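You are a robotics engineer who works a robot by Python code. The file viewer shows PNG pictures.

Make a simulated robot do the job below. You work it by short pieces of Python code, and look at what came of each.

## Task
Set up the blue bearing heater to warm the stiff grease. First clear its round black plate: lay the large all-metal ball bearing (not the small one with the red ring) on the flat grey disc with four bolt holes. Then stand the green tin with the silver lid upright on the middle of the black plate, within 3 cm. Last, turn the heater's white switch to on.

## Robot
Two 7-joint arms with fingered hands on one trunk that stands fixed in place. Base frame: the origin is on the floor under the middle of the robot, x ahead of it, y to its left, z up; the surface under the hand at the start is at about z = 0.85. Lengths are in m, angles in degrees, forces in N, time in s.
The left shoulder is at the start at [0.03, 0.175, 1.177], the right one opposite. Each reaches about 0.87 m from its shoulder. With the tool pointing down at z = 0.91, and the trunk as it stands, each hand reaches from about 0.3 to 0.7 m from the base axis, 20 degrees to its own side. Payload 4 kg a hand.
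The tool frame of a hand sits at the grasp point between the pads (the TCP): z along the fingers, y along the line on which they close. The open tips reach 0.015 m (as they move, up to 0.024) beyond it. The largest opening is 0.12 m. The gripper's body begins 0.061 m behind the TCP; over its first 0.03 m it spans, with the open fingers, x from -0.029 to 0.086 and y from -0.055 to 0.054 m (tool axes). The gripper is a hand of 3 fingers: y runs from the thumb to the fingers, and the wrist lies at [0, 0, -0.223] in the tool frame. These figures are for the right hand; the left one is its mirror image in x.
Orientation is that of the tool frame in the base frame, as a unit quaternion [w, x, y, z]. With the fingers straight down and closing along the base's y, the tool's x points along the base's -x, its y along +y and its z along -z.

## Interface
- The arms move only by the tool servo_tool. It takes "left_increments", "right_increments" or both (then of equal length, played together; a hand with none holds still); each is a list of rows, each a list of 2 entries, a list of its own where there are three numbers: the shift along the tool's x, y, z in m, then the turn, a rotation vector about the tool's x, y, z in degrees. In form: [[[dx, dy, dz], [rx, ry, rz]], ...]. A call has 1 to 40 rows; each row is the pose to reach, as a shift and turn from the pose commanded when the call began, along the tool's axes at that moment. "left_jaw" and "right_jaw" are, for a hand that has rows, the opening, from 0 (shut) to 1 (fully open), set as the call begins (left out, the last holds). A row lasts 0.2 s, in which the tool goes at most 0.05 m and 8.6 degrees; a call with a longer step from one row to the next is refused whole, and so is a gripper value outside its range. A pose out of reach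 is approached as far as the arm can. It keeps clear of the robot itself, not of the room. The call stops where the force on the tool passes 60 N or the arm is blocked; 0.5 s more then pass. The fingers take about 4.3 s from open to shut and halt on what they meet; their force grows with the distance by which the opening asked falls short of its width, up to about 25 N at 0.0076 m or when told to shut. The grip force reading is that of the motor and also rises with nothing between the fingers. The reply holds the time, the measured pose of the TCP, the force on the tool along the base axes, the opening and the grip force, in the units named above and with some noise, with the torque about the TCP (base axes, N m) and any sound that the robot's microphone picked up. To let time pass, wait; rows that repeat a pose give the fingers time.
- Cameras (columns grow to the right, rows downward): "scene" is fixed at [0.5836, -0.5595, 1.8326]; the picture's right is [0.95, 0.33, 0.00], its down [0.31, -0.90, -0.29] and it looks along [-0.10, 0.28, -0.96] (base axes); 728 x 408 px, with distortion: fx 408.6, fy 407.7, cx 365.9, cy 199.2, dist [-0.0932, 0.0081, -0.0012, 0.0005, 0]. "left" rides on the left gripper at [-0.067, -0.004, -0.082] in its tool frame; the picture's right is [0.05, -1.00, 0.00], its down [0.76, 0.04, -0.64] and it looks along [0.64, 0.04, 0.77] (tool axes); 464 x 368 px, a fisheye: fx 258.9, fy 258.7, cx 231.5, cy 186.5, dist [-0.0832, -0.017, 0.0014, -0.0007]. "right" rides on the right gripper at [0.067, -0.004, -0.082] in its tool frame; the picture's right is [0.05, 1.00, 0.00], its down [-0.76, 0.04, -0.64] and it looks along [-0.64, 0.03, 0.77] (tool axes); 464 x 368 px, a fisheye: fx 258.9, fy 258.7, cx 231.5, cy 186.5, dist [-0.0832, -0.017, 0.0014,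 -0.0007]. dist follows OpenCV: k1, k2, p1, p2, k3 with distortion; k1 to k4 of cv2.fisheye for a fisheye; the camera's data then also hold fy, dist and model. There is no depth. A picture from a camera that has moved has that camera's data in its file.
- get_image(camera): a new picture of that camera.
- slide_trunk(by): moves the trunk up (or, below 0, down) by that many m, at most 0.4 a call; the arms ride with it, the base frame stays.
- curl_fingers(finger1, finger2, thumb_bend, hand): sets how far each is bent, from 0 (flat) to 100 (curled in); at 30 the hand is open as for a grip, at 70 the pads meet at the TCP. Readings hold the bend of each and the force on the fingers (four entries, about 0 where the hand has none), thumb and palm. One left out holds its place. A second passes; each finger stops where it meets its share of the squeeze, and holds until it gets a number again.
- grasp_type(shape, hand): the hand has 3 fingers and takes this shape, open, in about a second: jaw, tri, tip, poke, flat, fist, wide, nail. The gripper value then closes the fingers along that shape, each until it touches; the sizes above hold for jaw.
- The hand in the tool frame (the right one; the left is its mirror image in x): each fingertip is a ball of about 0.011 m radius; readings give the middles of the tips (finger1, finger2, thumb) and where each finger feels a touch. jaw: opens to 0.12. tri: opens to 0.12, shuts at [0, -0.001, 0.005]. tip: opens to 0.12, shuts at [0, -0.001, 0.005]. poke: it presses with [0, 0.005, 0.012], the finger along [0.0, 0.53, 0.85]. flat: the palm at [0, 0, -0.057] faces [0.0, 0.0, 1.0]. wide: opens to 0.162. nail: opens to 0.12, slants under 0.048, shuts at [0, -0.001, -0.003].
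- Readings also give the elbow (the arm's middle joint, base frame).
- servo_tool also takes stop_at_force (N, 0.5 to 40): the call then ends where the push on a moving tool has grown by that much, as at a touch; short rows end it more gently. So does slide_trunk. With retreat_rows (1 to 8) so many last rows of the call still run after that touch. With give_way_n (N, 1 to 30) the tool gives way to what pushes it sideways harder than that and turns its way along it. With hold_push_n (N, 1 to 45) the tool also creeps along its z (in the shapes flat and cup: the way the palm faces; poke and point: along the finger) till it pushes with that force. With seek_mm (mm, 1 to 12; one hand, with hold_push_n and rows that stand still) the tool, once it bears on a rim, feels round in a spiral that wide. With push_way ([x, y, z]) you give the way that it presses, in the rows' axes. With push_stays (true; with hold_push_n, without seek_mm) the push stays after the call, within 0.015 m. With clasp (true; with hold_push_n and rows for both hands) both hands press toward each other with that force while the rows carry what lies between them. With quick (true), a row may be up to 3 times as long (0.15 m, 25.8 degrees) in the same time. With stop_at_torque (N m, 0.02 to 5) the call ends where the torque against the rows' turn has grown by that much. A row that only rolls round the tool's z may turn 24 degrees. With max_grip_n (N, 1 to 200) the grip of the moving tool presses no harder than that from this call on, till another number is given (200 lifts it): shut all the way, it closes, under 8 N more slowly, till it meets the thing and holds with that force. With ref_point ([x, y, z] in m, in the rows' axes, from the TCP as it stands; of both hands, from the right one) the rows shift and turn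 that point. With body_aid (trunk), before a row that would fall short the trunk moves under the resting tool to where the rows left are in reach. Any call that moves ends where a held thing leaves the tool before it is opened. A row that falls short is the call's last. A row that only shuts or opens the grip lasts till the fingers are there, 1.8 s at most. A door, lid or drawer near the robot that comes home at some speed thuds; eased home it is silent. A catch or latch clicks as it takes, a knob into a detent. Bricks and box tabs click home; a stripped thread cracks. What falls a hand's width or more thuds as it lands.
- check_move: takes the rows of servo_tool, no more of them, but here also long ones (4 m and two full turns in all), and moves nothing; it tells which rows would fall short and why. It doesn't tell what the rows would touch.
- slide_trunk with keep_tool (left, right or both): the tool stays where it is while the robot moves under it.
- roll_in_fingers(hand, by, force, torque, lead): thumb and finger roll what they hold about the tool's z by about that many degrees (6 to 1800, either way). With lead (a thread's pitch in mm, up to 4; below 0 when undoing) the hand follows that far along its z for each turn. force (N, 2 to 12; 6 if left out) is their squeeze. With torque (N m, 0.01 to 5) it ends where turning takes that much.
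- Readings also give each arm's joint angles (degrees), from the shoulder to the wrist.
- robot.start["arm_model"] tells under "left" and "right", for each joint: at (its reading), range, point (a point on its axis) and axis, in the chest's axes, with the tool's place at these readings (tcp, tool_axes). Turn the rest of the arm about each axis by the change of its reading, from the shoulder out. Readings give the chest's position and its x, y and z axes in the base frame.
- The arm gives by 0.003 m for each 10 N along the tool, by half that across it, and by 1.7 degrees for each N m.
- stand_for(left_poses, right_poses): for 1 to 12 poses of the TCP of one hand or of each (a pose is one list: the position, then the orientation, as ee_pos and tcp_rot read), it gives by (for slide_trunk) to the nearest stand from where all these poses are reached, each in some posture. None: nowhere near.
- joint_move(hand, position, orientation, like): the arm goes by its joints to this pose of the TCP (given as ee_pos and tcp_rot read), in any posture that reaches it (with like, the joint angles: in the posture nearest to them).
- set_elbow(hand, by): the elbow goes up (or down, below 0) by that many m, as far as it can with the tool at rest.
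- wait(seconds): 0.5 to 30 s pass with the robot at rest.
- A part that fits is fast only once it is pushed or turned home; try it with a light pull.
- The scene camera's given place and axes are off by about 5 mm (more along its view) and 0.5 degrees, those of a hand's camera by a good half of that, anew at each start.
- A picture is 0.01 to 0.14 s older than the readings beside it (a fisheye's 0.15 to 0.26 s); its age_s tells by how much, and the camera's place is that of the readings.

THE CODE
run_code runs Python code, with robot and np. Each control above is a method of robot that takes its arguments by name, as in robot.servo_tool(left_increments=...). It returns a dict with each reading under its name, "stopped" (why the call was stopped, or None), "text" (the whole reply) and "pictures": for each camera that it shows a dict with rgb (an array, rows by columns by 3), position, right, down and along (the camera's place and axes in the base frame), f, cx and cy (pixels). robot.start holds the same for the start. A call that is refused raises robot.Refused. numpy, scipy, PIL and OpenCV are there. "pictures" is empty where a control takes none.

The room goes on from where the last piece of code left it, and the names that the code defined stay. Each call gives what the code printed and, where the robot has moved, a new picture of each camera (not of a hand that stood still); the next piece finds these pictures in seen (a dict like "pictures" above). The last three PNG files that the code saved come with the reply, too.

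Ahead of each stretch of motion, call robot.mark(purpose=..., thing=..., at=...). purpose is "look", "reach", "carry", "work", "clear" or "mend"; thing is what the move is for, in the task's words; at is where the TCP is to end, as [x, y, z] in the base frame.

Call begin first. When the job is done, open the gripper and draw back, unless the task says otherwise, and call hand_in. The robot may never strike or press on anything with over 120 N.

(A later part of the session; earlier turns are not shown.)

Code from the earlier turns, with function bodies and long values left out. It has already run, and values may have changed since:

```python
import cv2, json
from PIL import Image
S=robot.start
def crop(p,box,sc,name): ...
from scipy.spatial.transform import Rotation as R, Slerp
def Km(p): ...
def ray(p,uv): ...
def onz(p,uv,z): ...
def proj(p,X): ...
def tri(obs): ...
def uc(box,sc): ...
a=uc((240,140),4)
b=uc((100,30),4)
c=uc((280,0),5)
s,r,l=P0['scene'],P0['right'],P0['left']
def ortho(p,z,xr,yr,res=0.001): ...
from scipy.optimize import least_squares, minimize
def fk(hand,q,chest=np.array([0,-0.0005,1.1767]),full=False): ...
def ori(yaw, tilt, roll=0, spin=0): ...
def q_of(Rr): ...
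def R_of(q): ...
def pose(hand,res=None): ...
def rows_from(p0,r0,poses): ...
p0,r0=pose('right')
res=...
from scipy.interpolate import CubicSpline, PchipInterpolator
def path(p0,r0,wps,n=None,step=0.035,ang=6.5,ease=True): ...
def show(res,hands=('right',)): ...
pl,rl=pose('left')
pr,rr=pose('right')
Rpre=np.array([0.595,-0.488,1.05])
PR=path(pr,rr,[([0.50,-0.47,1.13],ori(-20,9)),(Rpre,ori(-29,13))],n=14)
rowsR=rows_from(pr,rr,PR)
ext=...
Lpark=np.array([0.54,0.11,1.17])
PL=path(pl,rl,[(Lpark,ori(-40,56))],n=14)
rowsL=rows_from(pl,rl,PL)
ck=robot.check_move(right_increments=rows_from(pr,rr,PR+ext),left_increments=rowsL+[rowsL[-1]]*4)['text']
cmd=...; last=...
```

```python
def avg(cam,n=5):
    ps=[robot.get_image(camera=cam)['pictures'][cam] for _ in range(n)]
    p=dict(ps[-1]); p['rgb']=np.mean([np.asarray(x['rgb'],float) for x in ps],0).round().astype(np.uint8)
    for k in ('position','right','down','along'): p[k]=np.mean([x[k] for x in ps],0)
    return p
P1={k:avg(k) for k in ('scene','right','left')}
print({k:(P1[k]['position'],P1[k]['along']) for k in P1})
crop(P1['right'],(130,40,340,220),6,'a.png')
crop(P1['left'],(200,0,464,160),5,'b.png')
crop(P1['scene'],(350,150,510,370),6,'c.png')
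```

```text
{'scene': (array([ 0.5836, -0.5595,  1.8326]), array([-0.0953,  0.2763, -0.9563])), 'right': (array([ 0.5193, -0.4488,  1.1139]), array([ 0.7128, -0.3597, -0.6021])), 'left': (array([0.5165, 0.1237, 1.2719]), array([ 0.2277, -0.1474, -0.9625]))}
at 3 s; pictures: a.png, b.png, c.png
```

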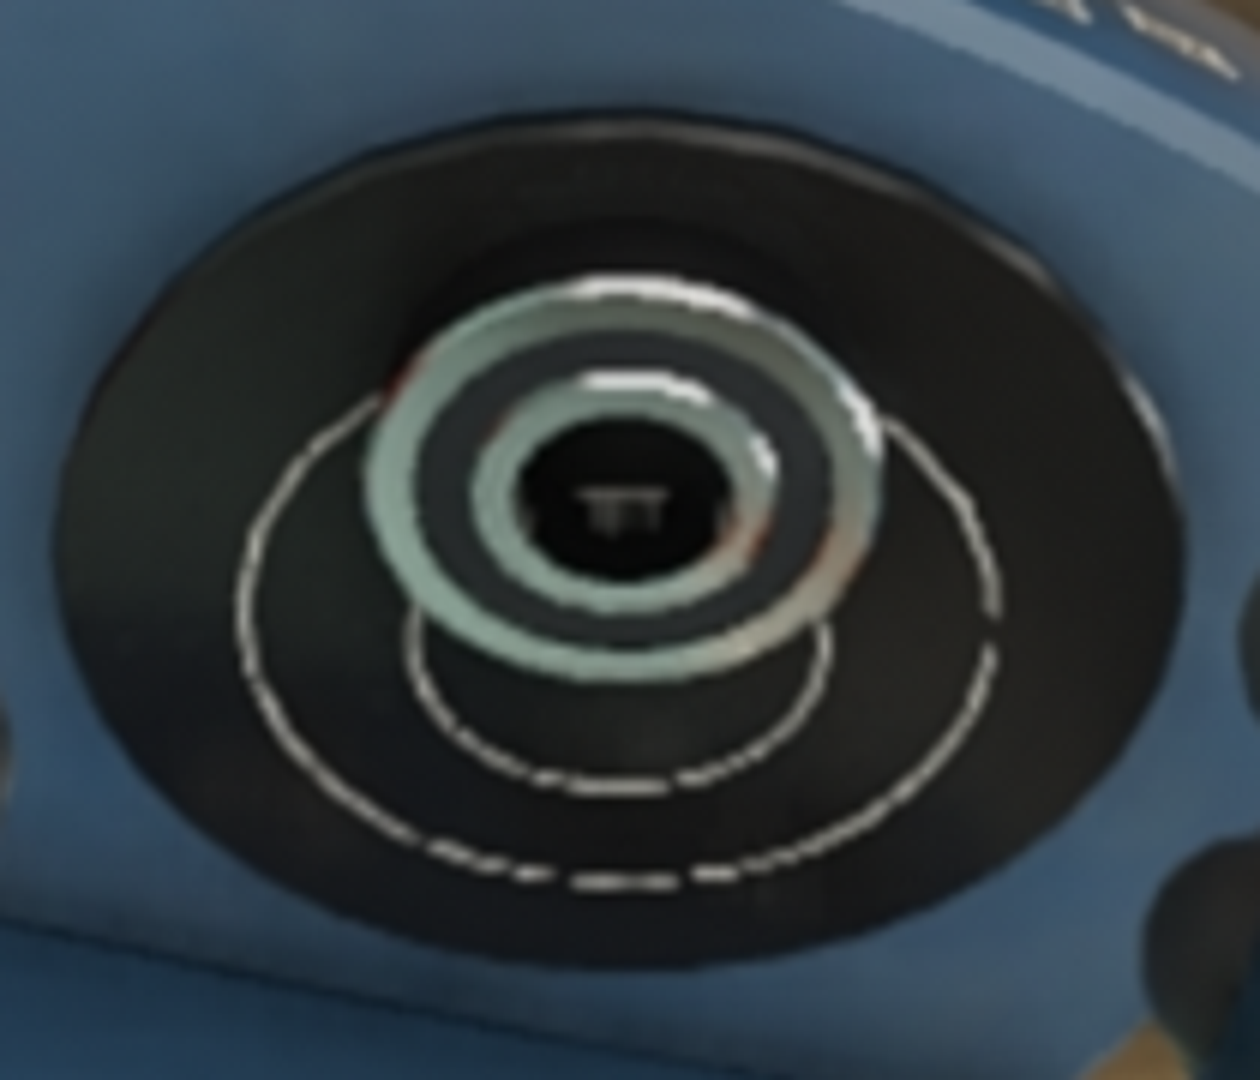

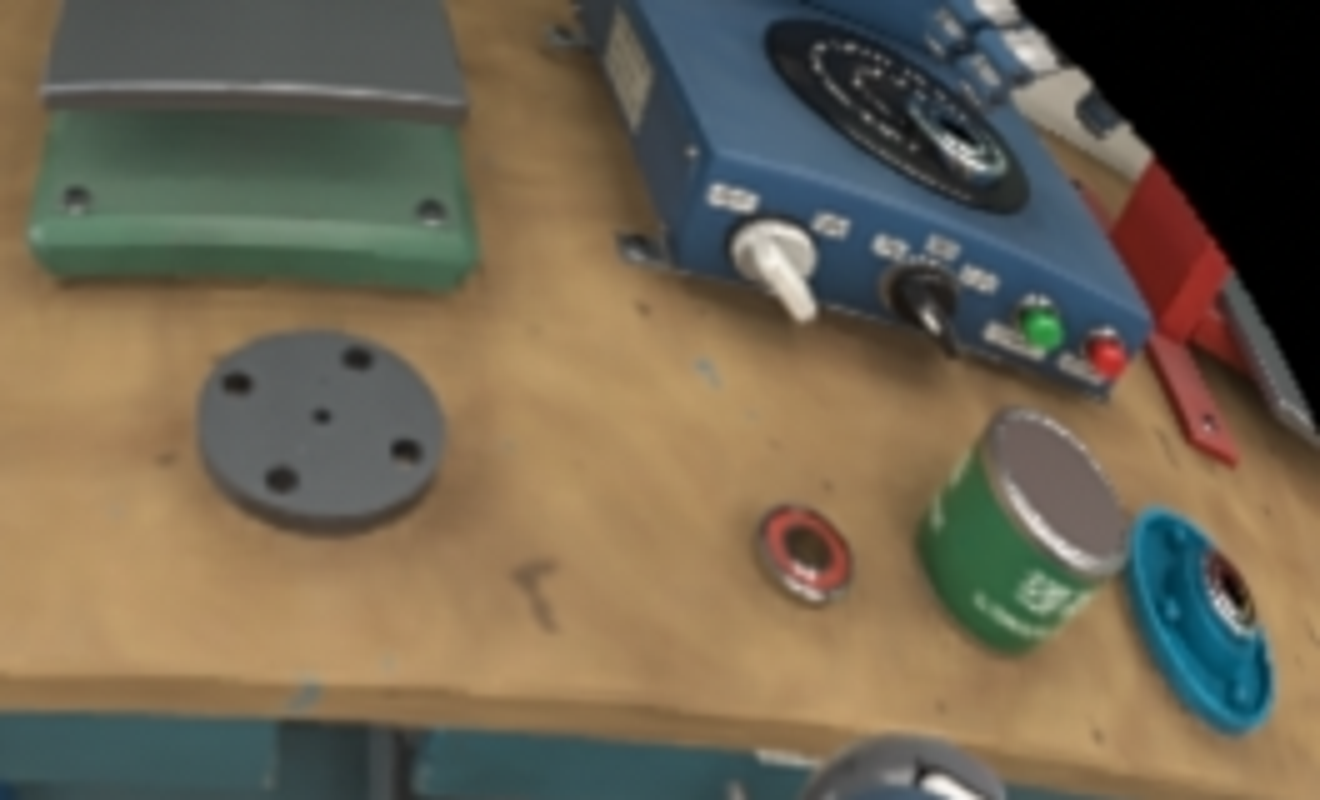

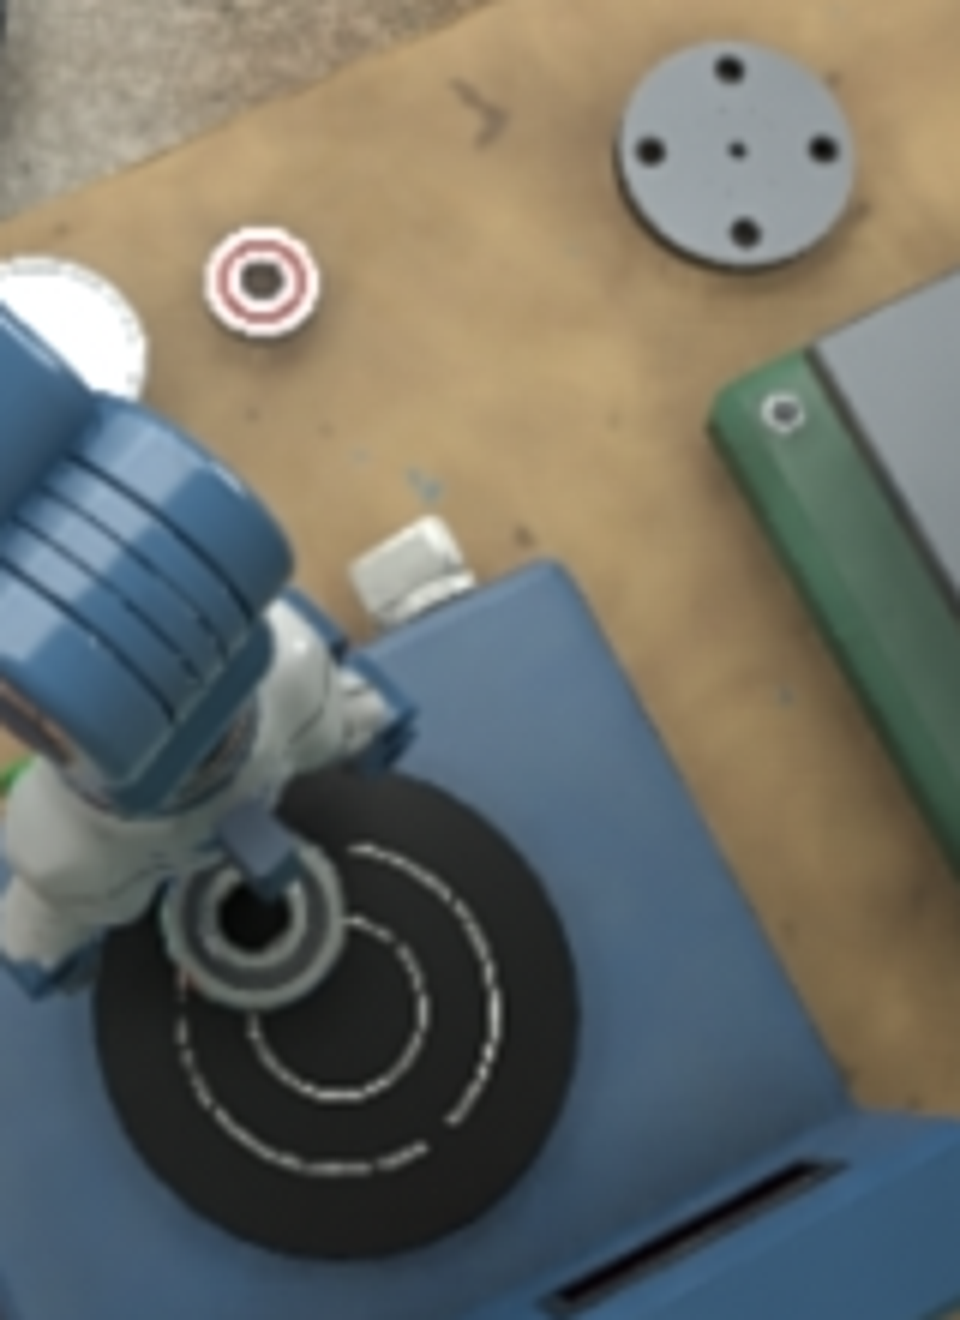

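```python
a1=uc((130,40),6); b1=uc((200,0),5); c1=uc((350,150),6)
views={'s':('scene',s),'r0':('right',r),'l0':('left',l),'r1':('right',P1['right']),'l1':('left',P1['left'])}
pts={
'tin':[('s',a(465,281)),('r0',b(769,555)),('l0',c(491,307)),('l1',b1(1058,489))],
'small':[('s',c1(262,281)),('r0',b(868,587)),('l0',c(197,62)),('l1',b1(807,549))],
'blue':[('s',a(195,442)),('r0',b(466,238)),('l0',c(647,599))],
'red':[('s',a(370,597)),('r0',b(340,527)),('l0',c(775,370)),('l1',b1(1107,358))],
'green':[('s',a(461,553)),('r0',b(429,599)),('l0',c(730,267)),('l1',b1(1041,328))],
'redbolt':[('s',a(144,800)),('r0',b(51,316)),('l0',c(852,548)),('l1',b1(1210,423)),('r1',(47,143))],
'greenbolt':[('s',c1(783,412)),('r0',b(795,873)),('l1',b1(431,211)),('r1',(440.5,117.5))],
'spot1':[('s',a(466,500)),('r0',b(516,508)),('l0',c(587,225))],
'spot2':[('s',a(332,262)),('r0',b(781,287)),('l0',c(351,462)),('l1',b1(1098,736))],
'spot3':[('s',c1(522,537)),('l1',b1(643,308)),('r0',b(705,742))],
'spot4':[('s',c1(428,486)),('l1',b1(707,372)),('r0',b(730,692))],
'disc':[('s',c1(738,150)),('l1',b1(322,416))],
'd1':[('s',c1(729,69)),('l1',b1(281,479))],
'd2':[('s',c1(823,149)),('l1',b1(237,383))],
'd3':[('s',c1(745,233)),('l1',b1(358,358)),('r0',b(908,814))],
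'd4':[('s',c1(651,151)),('l1',b1(405,450)),('r0',b(958,765))],
'big':[('s',a(609,651)),('r0',b(369,827)),('r1',a1(624,500))],
}
circ={ # name: (init cx,cy,z,r), obs
'ring2':([.66,-.522,.948,.056],[('r1',a1(*x)) for x in [(243,600),(270,500),(330,435),(290,750),(400,832),(530,874),(625,882),(715,875),(850,825),(950,745),(992,660),(992,590),(950,482),(895,425)]]+[('s',c1(*x)) for x in [(360,849),(440,884),(490,960),(497,1020),(465,1102),(410,1153),(340,1168),(270,1153),(205,1098),(181,1030)]]+[('r0',b(*x)) for x in [(239,830),(300,897),(395,905),(444,855),(290,777)]]),
'bigtop':([.621,-.503,.965,.0125],[('r1',a1(*x)) for x in [(518,497),(625,414),(731,497),(625,584)]]+[('s',a(*x)) for x in [(586,651),(632,651),(609,628),(609,674)]]+[('r0',b(*x)) for x in [(347,825),(392,829),(370,813),(368,842)]]),
}
def adj(p,e):
    M=np.stack([p['right'],p['down'],p['along']],1); M2=M@R.from_rotvec(e[3:]).as_matrix()
    q=dict(p); q['position']=np.array(p['position'])+M@e[:3]; q['right'],q['down'],q['along']=M2[:,0],M2[:,1],M2[:,2]; return q
def bundle(verbose=True):
    names=list(pts); cn=list(circ)
    x0=np.r_[np.zeros(18),np.concatenate([tri([(views[v][1],uv) for v,uv in pts[n]])[0] for n in names]),np.concatenate([circ[n][0] for n in cn])]
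    sig=np.r_[[.004,.004,.008],[np.radians(.4)]*3,[.002]*3,[np.radians(.25)]*3,[.002]*3,[np.radians(.25)]*3]
    def f(x):
        E={'scene':x[:6],'right':x[6:12],'left':x[12:18]}
        Vv={k:adj(p,E[cam]) for k,(cam,p) in views.items()}
        res=[x[:18]/sig]
        for i,n in enumerate(names):
            X=x[18+3*i:21+3*i]
            for v,uv in pts[n]: res.append((proj(Vv[v],X)[0]-uv)/0.5)
        o=18+3*len(names)
        for i,n in enumerate(cn):
            cx,cy,z,rad=x[o+4*i:o+4*i+4]
            for v,uv in circ[n][1]:
                Q=onz(Vv[v],uv,z); dist=np.linalg.norm(Q-Vv[v]['position'])
                res.append([(np.hypot(Q[0]-cx,Q[1]-cy)-rad)/dist*Vv[v]['f']/0.7])
        return np.concatenate(res)
    sol=least_squares(f,x0,loss='soft_l1',x_scale=0.003); x=sol.x
    E={'scene':x[:6],'right':x[6:12],'left':x[12:18]}
    out={n:x[18+3*i:21+3*i] for i,n in enumerate(names)}; o=18+3*len(names)
    out.update({n:x[o+4*i:o+4*i+4] for i,n in enumerate(cn)})
    if verbose:
        print('rms',np.sqrt(np.mean(sol.fun**2)))
        for k in E: print(k,E[k][:3].round(4),np.degrees(E[k][3:]).round(2))
        for k in out: print(k,out[k].round(4))
    return E,out
E,W=bundle()
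def overlay(p,box,sc,name,circles=(),points=(),gamma=1.0):
    im=(255*(np.asarray(p['rgb'])/255.)**gamma).astype(np.uint8)
    im=Image.fromarray(im).crop(box); im=np.array(im.resize((im.width*sc,im.height*sc),Image.BICUBIC))
    th=np.linspace(0,2*np.pi,60)
    Xs=[np.stack([cx+rad*np.cos(th),cy+rad*np.sin(th),np.full(60,z)],1) for cx,cy,z,rad in circles]+[np.atleast_2d(x) for x in points]
    for j,X in enumerate(Xs):
        for u_,v_ in proj(p,X):
            cv2.circle(im,(int((u_-box[0]+.5)*sc),int((v_-box[1]+.5)*sc)),2,[(255,0,0),(255,255,0),(0,255,255),(255,0,255)][j%4],-1)
    Image.fromarray(im).save(name)
bt=W['bigtop']; pz=W['ring2'][2]
overlay(adj(P1['right'],E['right']),(130,40,340,220),6,'a.png',[(bt[0],bt[1],bt[2],.031),(bt[0],bt[1],pz,.031),(*W['ring2'][:3],.085)],gamma=0.5)
```

```text
rms 19.131657319387287
scene [ 0.0006  0.0004 -0.0017] [ 0.15  0.07 -0.33]
right [-0.0004  0.0037 -0.0038] [-0.09  0.1  -0.04]
left [0.0031 0.0025 0.0004] [-0.23 -0.01  0.08]
tin [ 0.4815 -0.3295  0.935 ]
small [ 0.5495 -0.2463  0.863 ]
blue [ 0.3624 -0.4629  0.8964]
red [ 0.492  -0.5138  0.9127]
green [ 0.5308 -0.4746  0.9133]
redbolt [ 0.4057 -0.662   0.8653]
greenbolt [ 0.7648 -0.2396  0.8931]
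spot1 [ 0.5199 -0.4361  0.8499]
spot2 [ 0.3892 -0.3223  0.8505]
spot3 [ 0.6844 -0.3122  0.8503]
spot4 [ 0.641  -0.3045  0.8502]
disc [ 0.7218 -0.1263  0.8676]
d1 [ 0.7093 -0.0914  0.8676]
d2 [ 0.7567 -0.1135  0.8678]
d3 [ 0.7345 -0.1612  0.8676]
d4 [ 0.6878 -0.139   0.8666]
big [ 0.6235 -0.5009  0.9738]
ring2 [ 0.6602 -0.5195  0.9587  0.0553]
bigtop [ 0.623  -0.5005  0.975   0.0126]
at 3 s; pictures: a.png
```

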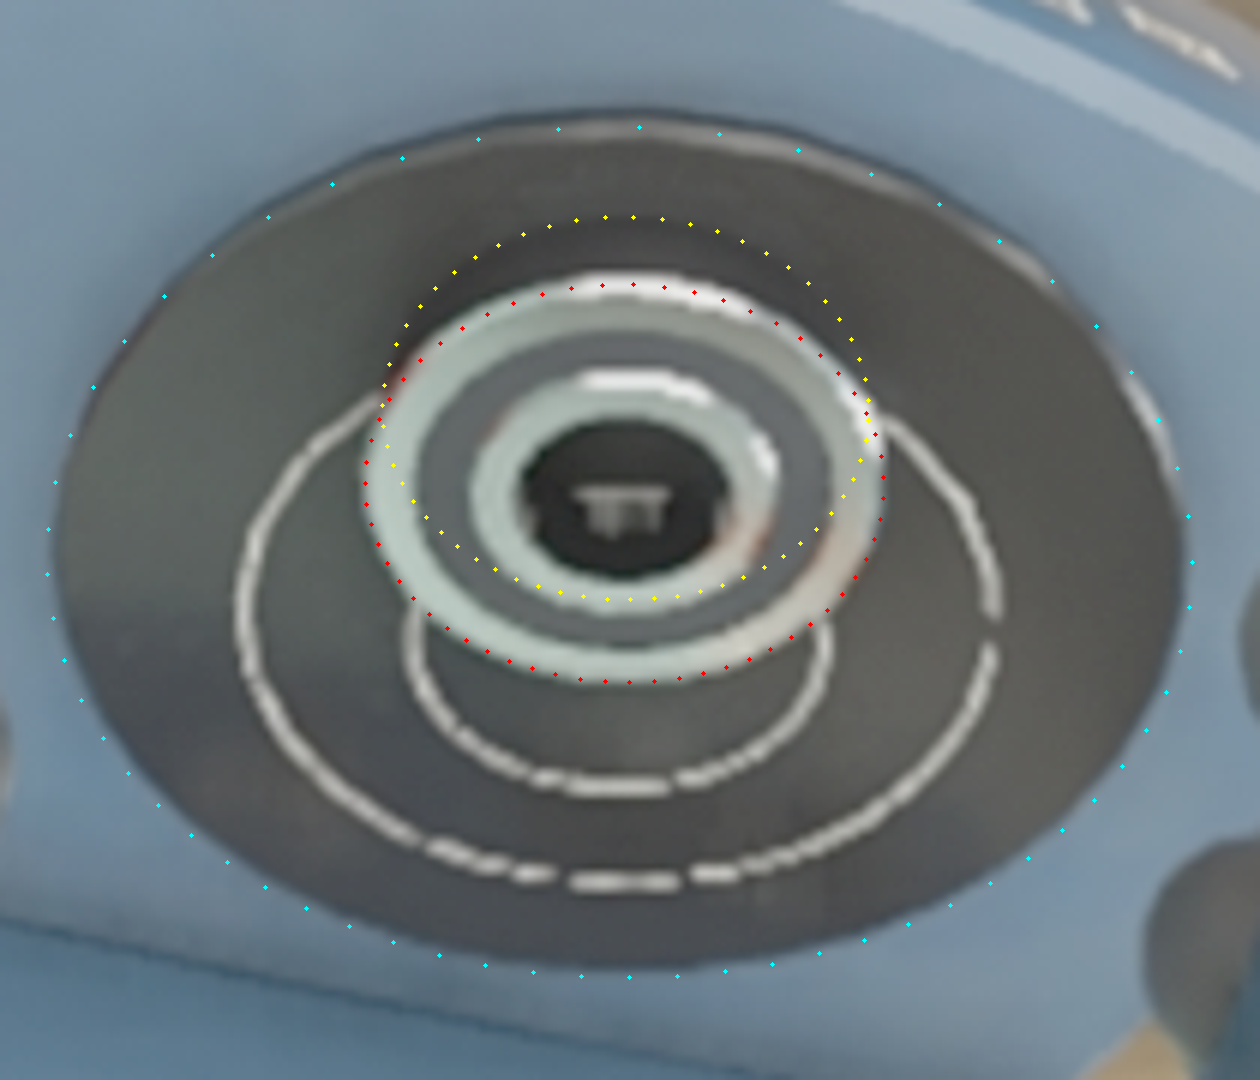

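```python
pts['redbolt']=pts['redbolt'][:4]
E,W=bundle()
bt=W['bigtop']; pz=W['ring2'][2]
Rg=ori(-29,13,roll=2.5)
tips=np.array([[.015,.039,.0055],[-.015,.039,.0055],[0,-.042,.003]])
tw=Rg.apply(tips); print(tw.round(4))
tipo=Rg.apply([[.015,.0547,.0055],[-.015,.0547,.0055],[0,-.0562,.003]]); print(tipo.round(4))
cen=Rg.apply([0,0,.0045])
G=np.array([bt[0]-cen[0],bt[1]-cen[1],pz+.0115-tw[:,2].min()]); print(G)
def go(hand,wps,n=None,step=.035,ang=6.5,ease=True,hold=0,check=True,base=None,**kw):
    global last
    p0,r0=base or cmd[hand]
    Pp=path(p0,r0,wps,n=n,step=step,ang=ang,ease=ease); Pp+=[Pp[-1]]*hold
    rows=rows_from(p0,r0,Pp)
    if check:
        t=robot.check_move(**{hand+'_increments':rows})['text']
        if not t.startswith('every'): print('NOT RUN',t); return None
    last=robot.servo_tool(**{hand+'_increments':rows},**kw)
    cmd[hand]=Pp[-1] if last['stopped'] is None else pose(hand)
    show(last,(hand,)); return last
assert abs(pz-.9587)<.003
robot.mark(purpose='reach',thing='large all-metal ball bearing',at=G.tolist())
go('right',[(G+[-.003,.0015,.035],Rg),(G+[0,0,.007],Rg)],n=6)
```

```text
rms 0.5239370447900648
scene [ 0.0008  0.0006 -0.0004] [ 0.21  0.09 -0.16]
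right [-0.0002  0.0024 -0.0022] [-0.25  0.17  0.05]
left [0.0022 0.002  0.0005] [-0.22  0.01  0.19]
tin [ 0.4816 -0.329   0.9351]
small [ 0.5498 -0.2459  0.8634]
blue [ 0.3626 -0.4618  0.8973]
red [ 0.4917 -0.5127  0.9132]
green [ 0.5306 -0.4737  0.9137]
redbolt [ 0.4048 -0.6594  0.8676]
greenbolt [ 0.7651 -0.2398  0.893 ]
spot1 [ 0.5198 -0.4352  0.8507]
spot2 [ 0.3896 -0.3217  0.8508]
spot3 [ 0.6844 -0.3118  0.8508]
spot4 [ 0.6411 -0.3041  0.8507]
disc [ 0.7223 -0.1264  0.8678]
d1 [ 0.7099 -0.0914  0.8677]
d2 [ 0.7572 -0.1137  0.868 ]
d3 [ 0.7348 -0.1611  0.8681]
d4 [ 0.6882 -0.1388  0.867 ]
big [ 0.6232 -0.5002  0.9739]
ring2 [ 0.6601 -0.519   0.9585  0.0549]
bigtop [ 0.6228 -0.4999  0.9749  0.0125]
[[ 0.0074  0.0409 -0.007 ]
 [ 0.0328  0.0265 -0.0003]
 [-0.0197 -0.0369 -0.0048]]
[[ 0.015   0.0546 -0.0063]
 [ 0.0404  0.0402  0.0004]
 [-0.0266 -0.0493 -0.0054]]
[ 0.62181214 -0.4995807   0.97701103]
stopped None t 5.0 chest [0.0, -0.0005, 1.1767]
  right ee_pos [0.6222, -0.4998, 0.9846]
  right tcp_rot [0.115, 0.253, 0.961, -0.008]
  right ft_force [0.9, -0.5, 0.7]
  right torque [0.04, -0.02, -0.03]
  right grip_width 0.0897
  right grasp_force 0.0
  right bend [40.0, 40.0, 40.0]
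  right finger forces [0.0, 0.1, 0.1, 0.1, 0.1, 0.0]
  right fingertips [[0.0151, 0.0547, 0.0055], [-0.0147, 0.0545, 0.0051], [0.0005, -0.0562, 0.003]]
  right joint angles [27.4, 58.1, 0.1, 41.9, -17.8, 58.3, -83.6]
  right elbow [0.2977, -0.3555, 1.2636]
  * right joints allow a turn about the tool's z of [270.0, -90.0]
at 5 s; pictures: scene, right
```

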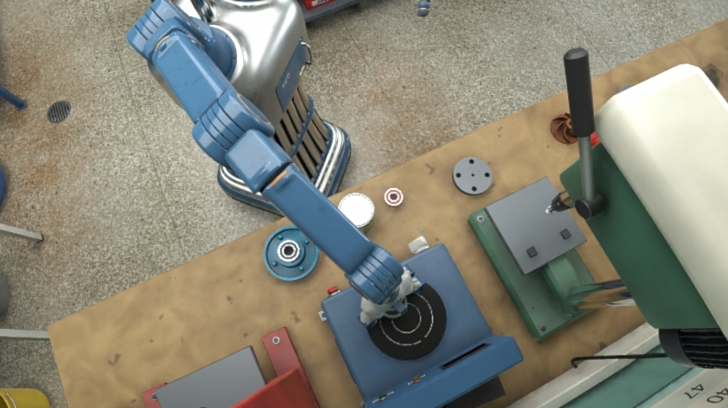

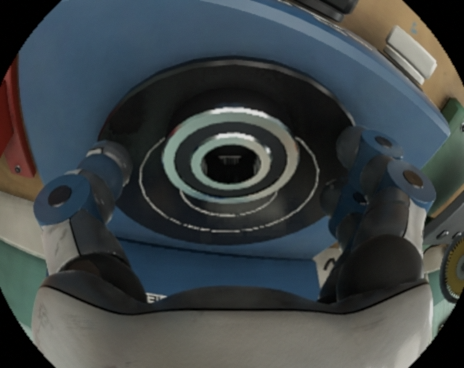

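```python
r2=avg('right')
p_,r_=pose('right')
tp=p_+r_.apply(last['right_fingertips']); print(tp)
overlay(adj(r2,E['right']),(70,40,400,260),4,'a.png',[(bt[0],bt[1],bt[2],.031),(bt[0],bt[1],pz,.031),tuple(W['ring2']),tuple(bt)],points=[tp],gamma=0.6)
```

```text
[[ 0.63730053 -0.44519929  0.97819017]
 [ 0.66231689 -0.45976836  0.98527283]
 [ 0.59501847 -0.54878259  0.97916304]]
at 5 s; pictures: a.png
```

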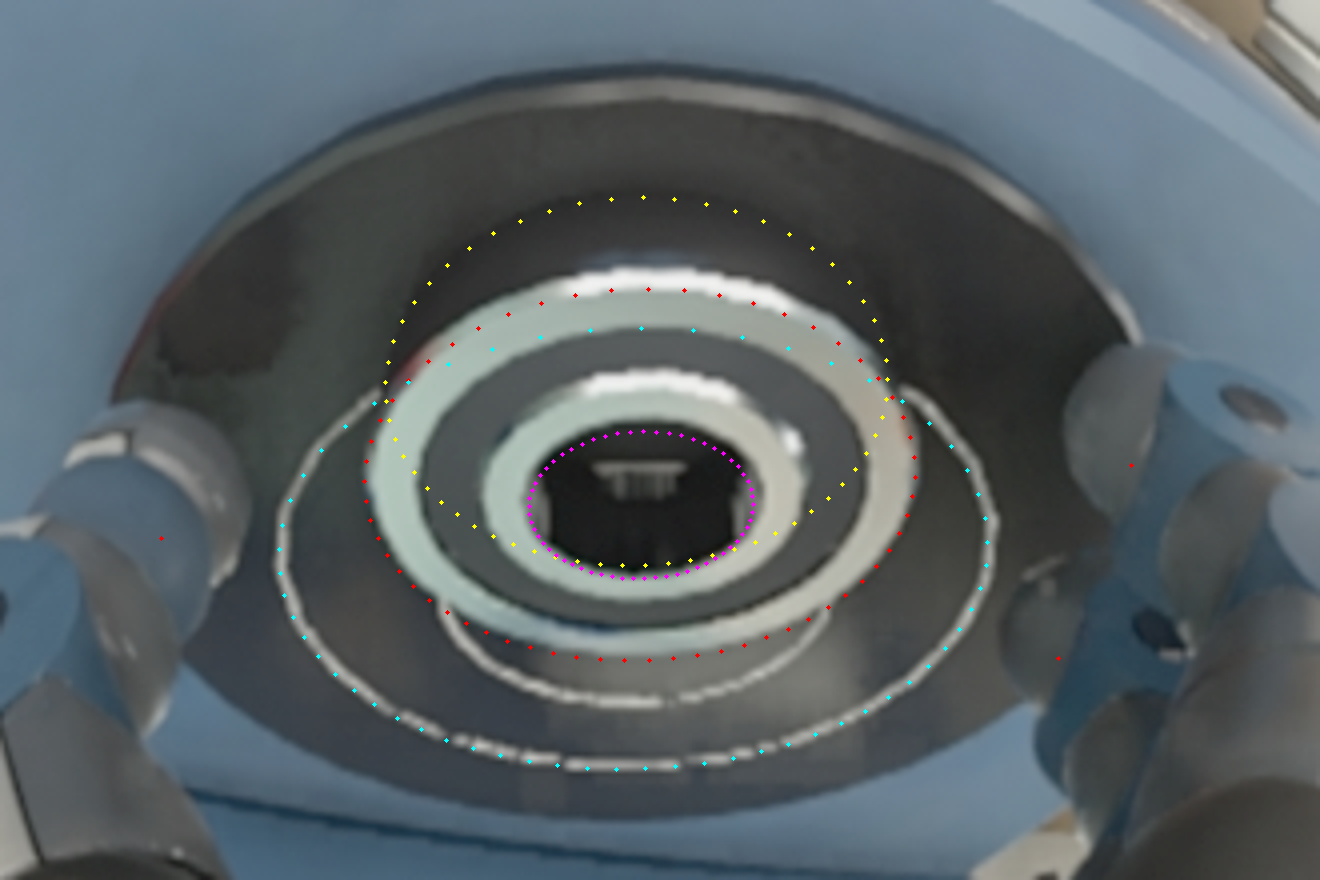

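```python
go('right',[(G+[0,0,-.0012],Rg)],n=3,ease=False,stop_at_force=3.0)
if abs(last['right_ft_force'][2])<8:
    last=robot.servo_tool(right_increments=[[[0,0,0],[0,0,0]]],right_jaw=0.0,max_grip_n=18)
    show(last)
```

```text
stopped stopped in row 3 (right hand): the force on the tool changed by as much as was asked; the commanded pose now lies on the row's line, as far along as the tool got t 6.5 chest [0.0, -0.0004, 1.1767]
  right ee_pos [0.6211, -0.4978, 0.9771]
  right tcp_rot [0.114, 0.252, 0.961, -0.01]
  right ft_force [-0.2, 1.2, 1.5]
  right torque [-0.1, 0.04, 0.03]
  right grip_width 0.0897
  right grasp_force 0.0
  right bend [40.0, 40.0, 40.0]
  right finger forces [0.1, 0.1, 0.0, 0.1, 1.5, 0.1]
  right fingertips [[0.0151, 0.0547, 0.0055], [-0.0147, 0.0545, 0.0051], [0.0005, -0.0562, 0.003]]
  right joint angles [27.4, 58.8, 0.0, 41.6, -17.9, 57.8, -83.5]
  right elbow [0.2999, -0.3543, 1.2622]
  * right_touch [None, None, [0.0075, -0.0648, 0.0145]]
  * right joints allow a turn about the tool's z of [270.0, -90.0]
  * stopped in row 3 (right hand) the force on the tool changed by as much as was asked; the commanded pose now lies on the row's line, as far along as the tool got
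stopped None t 9.2 chest [-0.0002, -0.0005, 1.1767]
  right ee_pos [0.622, -0.4991, 0.9765]
  right tcp_rot [0.115, 0.253, 0.961, -0.007]
  right ft_force [-0.7, 0.7, 2.9]
  right torque [-0.05, 0.07, -0.03]
  right grip_width 0.0522
  right grasp_force 17.9
  right bend [55.0, 54.0, 51.0]
  right finger forces [8.0, 7.5, 0.1, 0.0, 18.4, 0.0]
  right fingertips [[0.0148, 0.0342, 0.0049], [-0.015, 0.0336, 0.0046], [-0.0009, -0.0398, 0.0031]]
  right joint angles [27.5, 58.7, 0.1, 41.6, -17.8, 57.8, -83.6]
  right elbow [0.2999, -0.3543, 1.2622]
  * left_mean force [-0.02, 0.06, -0.02]
  * right_mean force [-0.06, -0.18, 2.49]
  * right_touch [[0.0136, 0.0266, 0.0064], [-0.0136, 0.0277, 0.0078], [-0.0004, -0.0329, 0.0057]]
  * right joints allow a turn about the tool's z of [270.0, -90.0]
at 9 s; pictures: scene, right
```

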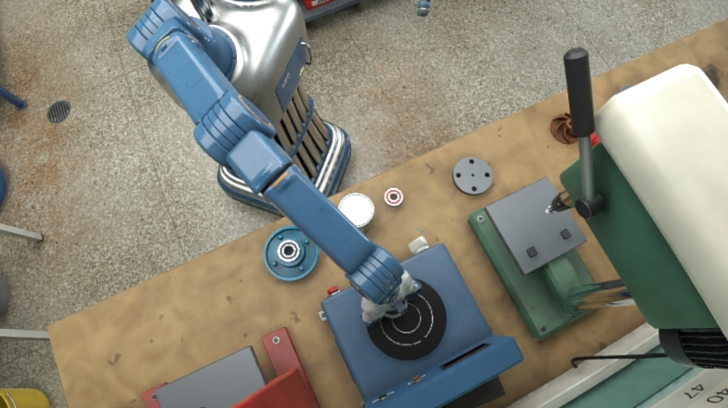

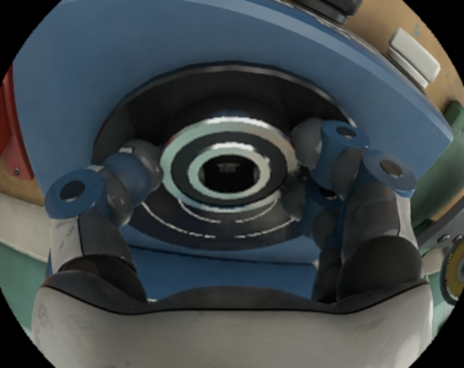

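```python
r3=avg('right',3)
cmd['right']=(np.array([.6218,-.4994,.9762]),Rg); Gact=cmd['right'][0].copy()
D=W['disc']
dz=D[2]-pz
Rd=ori(4,15,roll=2.5)
off=R.from_euler('z',33,degrees=True).apply(Gact-np.array([bt[0],bt[1],pz]))
Dp=np.array(D)+off; print(Dp)
up=Gact+[-.006,.005,.035]
for t in (13,14,15,16,17):
    Rd=ori(4,t,roll=2.5)
    Pp=path(*cmd['right'],[(up,Rg),([.63,-.33,1.02],ori(-14,t,2.5)),([.70,-.15,.97],ori(2,t,2.5)),(Dp+[0,0,.02],Rd),(Dp-[0,0,.003],Rd)])
    print(t,robot.check_move(right_increments=rows_from(*cmd['right'],Pp))['text'])
robot.mark(purpose='carry',thing='large all-metal ball bearing',at=Dp.tolist())
go('right',[(Gact+[0,0,.012],Rg),(up,Rg)],n=4)
```

```text
[ 0.72123159 -0.12650273  0.8854835 ]
13 every row is in reach
right fingertips at the last pose, as now bent (base frame): [[0.705, -0.092, 0.876], [0.735, -0.091, 0.883], [0.725, -0.165, 0.879]]
14 every row is in reach
right fingertips at the last pose, as now bent (base frame): [[0.705, -0.092, 0.876], [0.735, -0.091, 0.883], [0.725, -0.165, 0.879]]
15 every row is in reach
right fingertips at the last pose, as now bent (base frame): [[0.706, -0.092, 0.876], [0.735, -0.091, 0.884], [0.725, -0.165, 0.879]]
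16 every row is in reach
right fingertips at the last pose, as now bent (base frame): [[0.706, -0.092, 0.876], [0.735, -0.091, 0.884], [0.725, -0.165, 0.879]]
17 every row is in reach
right fingertips at the last pose, as now bent (base frame): [[0.706, -0.092, 0.876], [0.735, -0.091, 0.884], [0.725, -0.165, 0.879]]
stopped None t 11.0 chest [0.0003, -0.0007, 1.1767]
  right ee_pos [0.6166, -0.4942, 1.0122]
  right tcp_rot [0.115, 0.253, 0.961, -0.007]
  right ft_force [0.0, 0.7, -3.9]
  right torque [-0.02, 0.01, 0.01]
  right grip_width 0.0498
  right grasp_force 18.1
  right bend [55.0, 56.0, 52.0]
  right finger forces [10.3, 5.9, 0.1, 0.0, 13.3, 0.1]
  right fingertips [[0.0168, 0.034, 0.005], [-0.0158, 0.0325, 0.004], [0.0, -0.0397, 0.0032]]
  right joint angles [26.3, 53.9, 0.0, 45.3, -18.0, 59.2, -82.8]
  right elbow [0.2926, -0.353, 1.2865]
  * right_touch [[0.0141, 0.0259, 0.0048], [-0.0103, 0.0284, 0.0148], [-0.0004, -0.0301, 0.0036]]
  * right joints allow a turn about the tool's z of [280.0, -100.0]
at 11 s; pictures: scene, right
```

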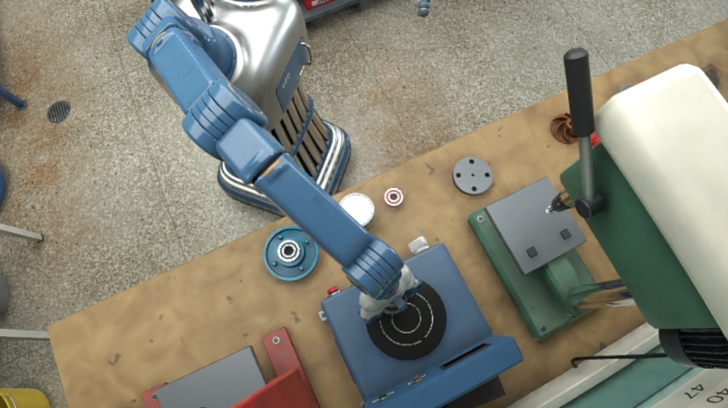

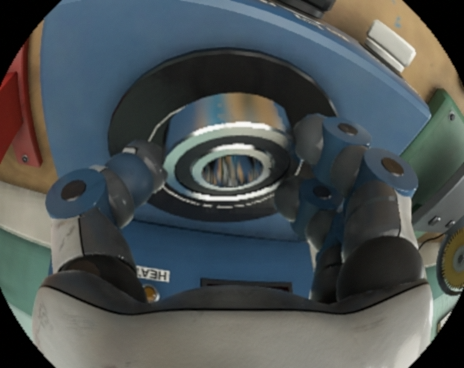

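```python
r4=avg('right',3)
last=robot.wait(seconds=0.8); show(last)
r5=avg('right',3)
crop(r4,(130,70,340,230),6,'a.png'); crop(r5,(130,70,340,230),6,'b.png'); crop(r3,(130,70,340,230),6,'c.png')
```

```text
stopped None t 11.8 chest [0.0004, -0.0007, 1.1767]
  right ee_pos [0.6166, -0.4942, 1.0121]
  right tcp_rot [0.115, 0.253, 0.961, -0.007]
  right ft_force [0.9, 0.7, -4.2]
  right torque [0.04, 0.03, 0.01]
  right grip_width 0.0501
  right grasp_force 17.8
  right bend [55.0, 56.0, 52.0]
  right finger forces [10.6, 5.3, 0.0, 0.1, 13.5, 0.0]
  right fingertips [[0.0152, 0.0341, 0.0049], [-0.0144, 0.0309, 0.0038], [0.0, -0.0397, 0.0032]]
  right joint angles [26.3, 53.9, 0.0, 45.3, -17.9, 59.3, -82.8]
  right elbow [0.2926, -0.353, 1.2865]
  * left_mean force [0.11, -0.3, 0.09]
  * right_mean force [-0.2, 0.18, -3.29]
  * right_touch [[0.0128, 0.0271, 0.0052], [-0.0088, 0.0281, 0.0161], [-0.0015, -0.0298, 0.0055]]
at 12 s; pictures: scene, a.png, b.png, c.png
```

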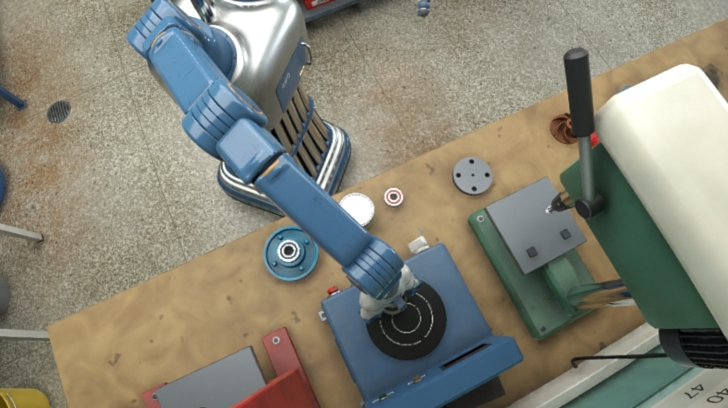

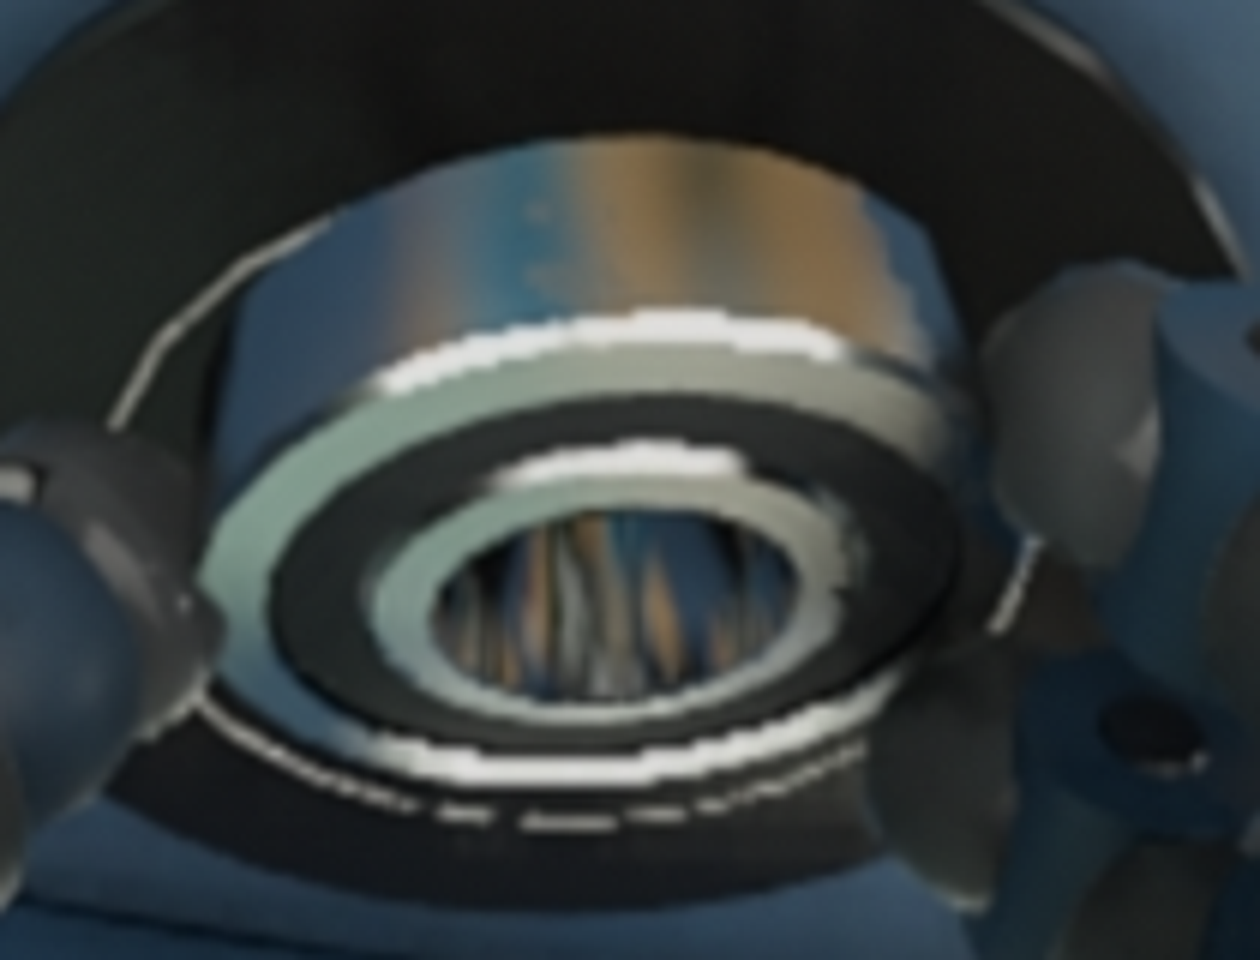

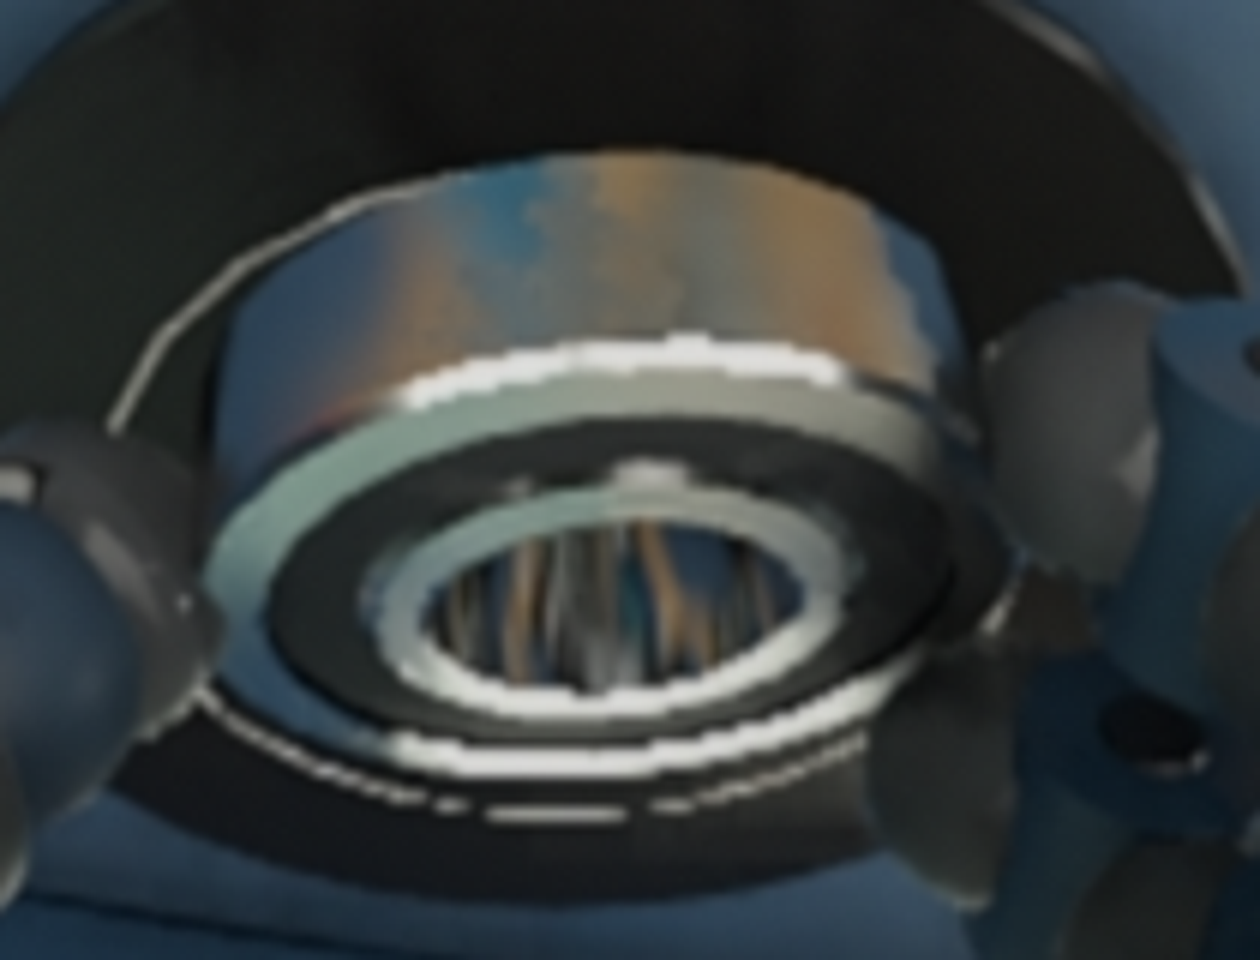

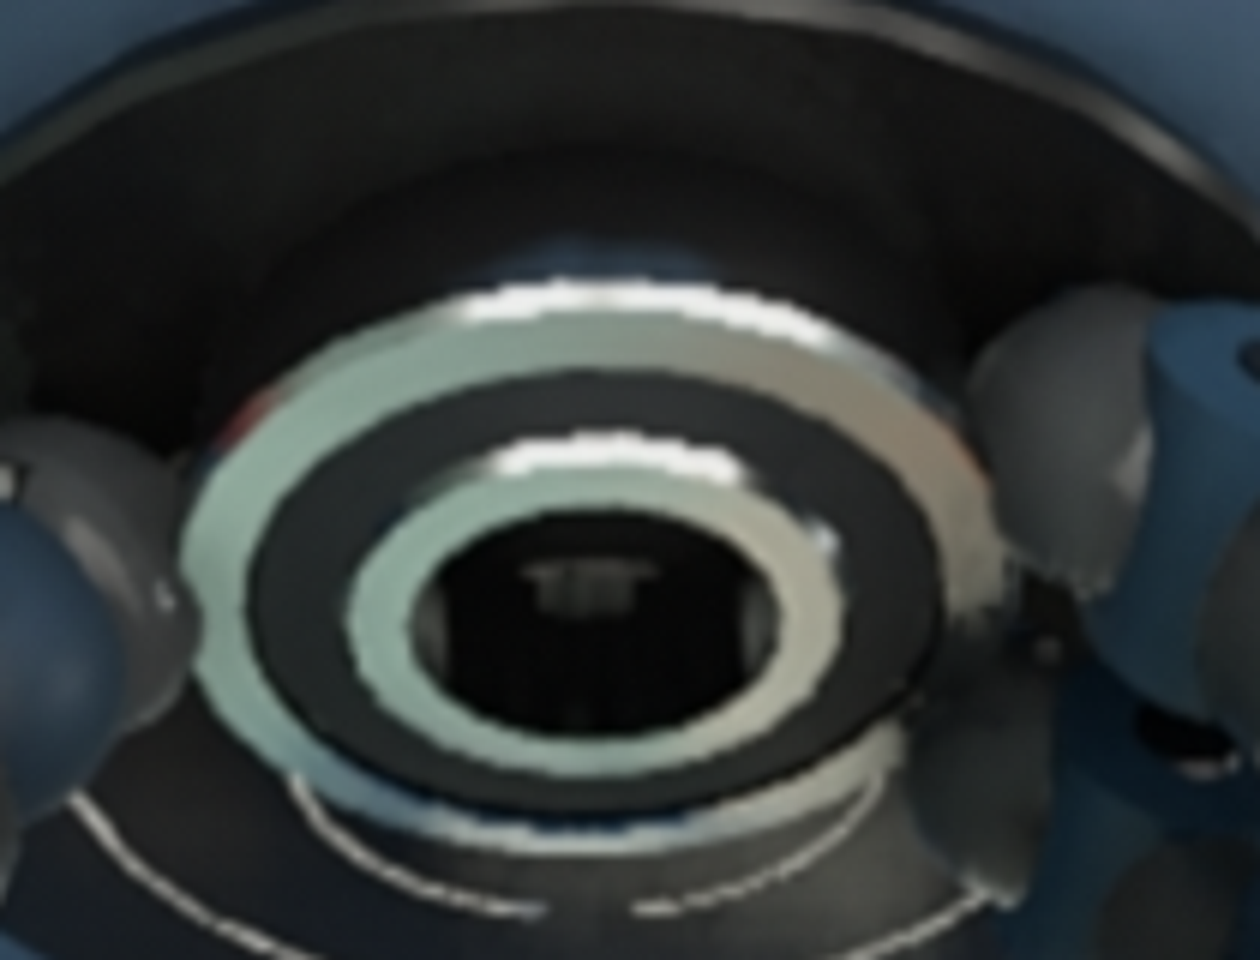

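```python
G2=np.array([.6043,-.4897,.9775])
robot.mark(purpose='mend',thing='large all-metal ball bearing',at=G2.tolist())
go('right',[(G2+[0.001,-0.0005,.019],Rg),(G2,Rg)],n=8,ease=False,check=False,stop_at_force=8.0)
```

```text
stopped stopped in row 8 (right hand): the force on the tool changed by as much as was asked; the commanded pose now lies on the row's line, as far along as the tool got t 14.3 chest [0.0, -0.0005, 1.1767]
  right ee_pos [0.6046, -0.4894, 0.9853]
  right tcp_rot [0.121, 0.253, 0.96, -0.008]
  right ft_force [0.0, -0.9, 0.4]
  right torque [0.0, -0.1, 0.01]
  right grip_width 0.0503
  right grasp_force 18.0
  right bend [55.0, 56.0, 52.0]
  right finger forces [10.6, 8.7, 0.0, 0.0, 14.5, 0.0]
  right fingertips [[0.0152, 0.0341, 0.0049], [-0.0148, 0.0322, 0.0043], [0.0, -0.0397, 0.0032]]
  right joint angles [27.1, 51.9, -0.5, 54.4, -18.5, 51.6, -81.5]
  right elbow [0.2824, -0.3596, 1.298]
  * right_touch [[0.0127, 0.0266, 0.0046], [-0.0096, 0.0279, 0.0147], [-0.0006, -0.0296, 0.0054]]
  * right joints allow a turn about the tool's z of [280.0, -100.0]
  * stopped in row 8 (right hand) the force on the tool changed by as much as was asked; the commanded pose now lies on the row's line, as far along as the tool got
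at 14 s; pictures: scene, right
```

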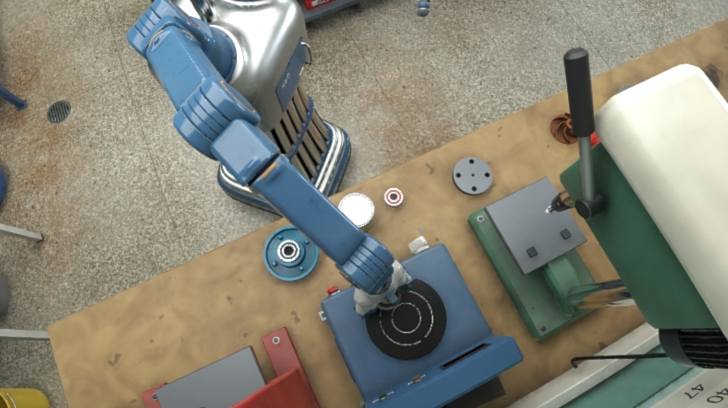

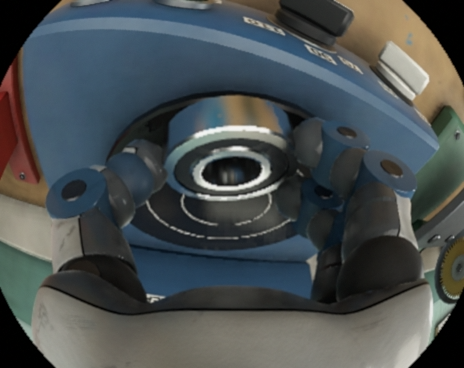

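```python
cmd['right']=(np.array([.6046,-.4896,.9848]),Rg)
go('right',[(G2+[0,0,.001],Rg)],n=3,ease=False,check=False,right_jaw=0.0,max_grip_n=4,stop_at_force=8.0)
Rg2=ori(-29,5,roll=1.0)
go('right',[(G2+[0,0,.003],Rg2)],n=4,check=False,right_jaw=0.64)
```

```text
stopped None t 15.4 chest [-0.0003, 0.0006, 1.1773]
  right ee_pos [0.6047, -0.4872, 0.983]
  right tcp_rot [0.12, 0.253, 0.96, -0.008]
  right ft_force [-1.9, 1.8, 6.1]
  right torque [0.18, -0.21, 0.04]
  right grip_width 0.0515
  right grasp_force 4.9
  right bend [54.0, 57.0, 51.0]
  right finger forces [3.3, 6.9, 0.0, 0.0, 4.1, 0.0]
  right fingertips [[0.0137, 0.0331, 0.0053], [-0.0138, 0.0311, 0.0044], [0.0002, -0.0411, 0.0039]]
  right joint angles [27.1, 52.4, -0.4, 54.0, -18.5, 51.6, -81.5]
  right elbow [0.2857, -0.3562, 1.2982]
  * right_touch [[0.0121, 0.0263, 0.0058], [-0.0122, 0.0275, 0.0114], [-0.0013, -0.0312, 0.005]]
  * right joints allow a turn about the tool's z of [280.0, -100.0]
stopped None t 17.5 chest [0.0008, 0.0012, 1.1769]
  right ee_pos [0.605, -0.4889, 0.9789]
  right tcp_rot [0.043, 0.25, 0.967, -0.003]
  right ft_force [0.5, -0.3, 0.5]
  right torque [-0.02, -0.01, -0.03]
  right grip_width 0.0766
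  right grasp_force 0.0
  right bend [45.0, 43.0, 44.0]
  right finger forces [0.0, 0.0, 0.1, 0.0, 0.0, 0.0]
  right fingertips [[0.0157, 0.0473, 0.0052], [-0.0152, 0.05, 0.0046], [0.0, -0.0506, 0.0033]]
  right joint angles [26.7, 62.8, -0.2, 32.3, -17.7, 71.3, -85.0]
  right elbow [0.3063, -0.3479, 1.2413]
  * right joints allow a turn about the tool's z of [270.0, -90.0]
at 18 s; pictures: scene, right
```

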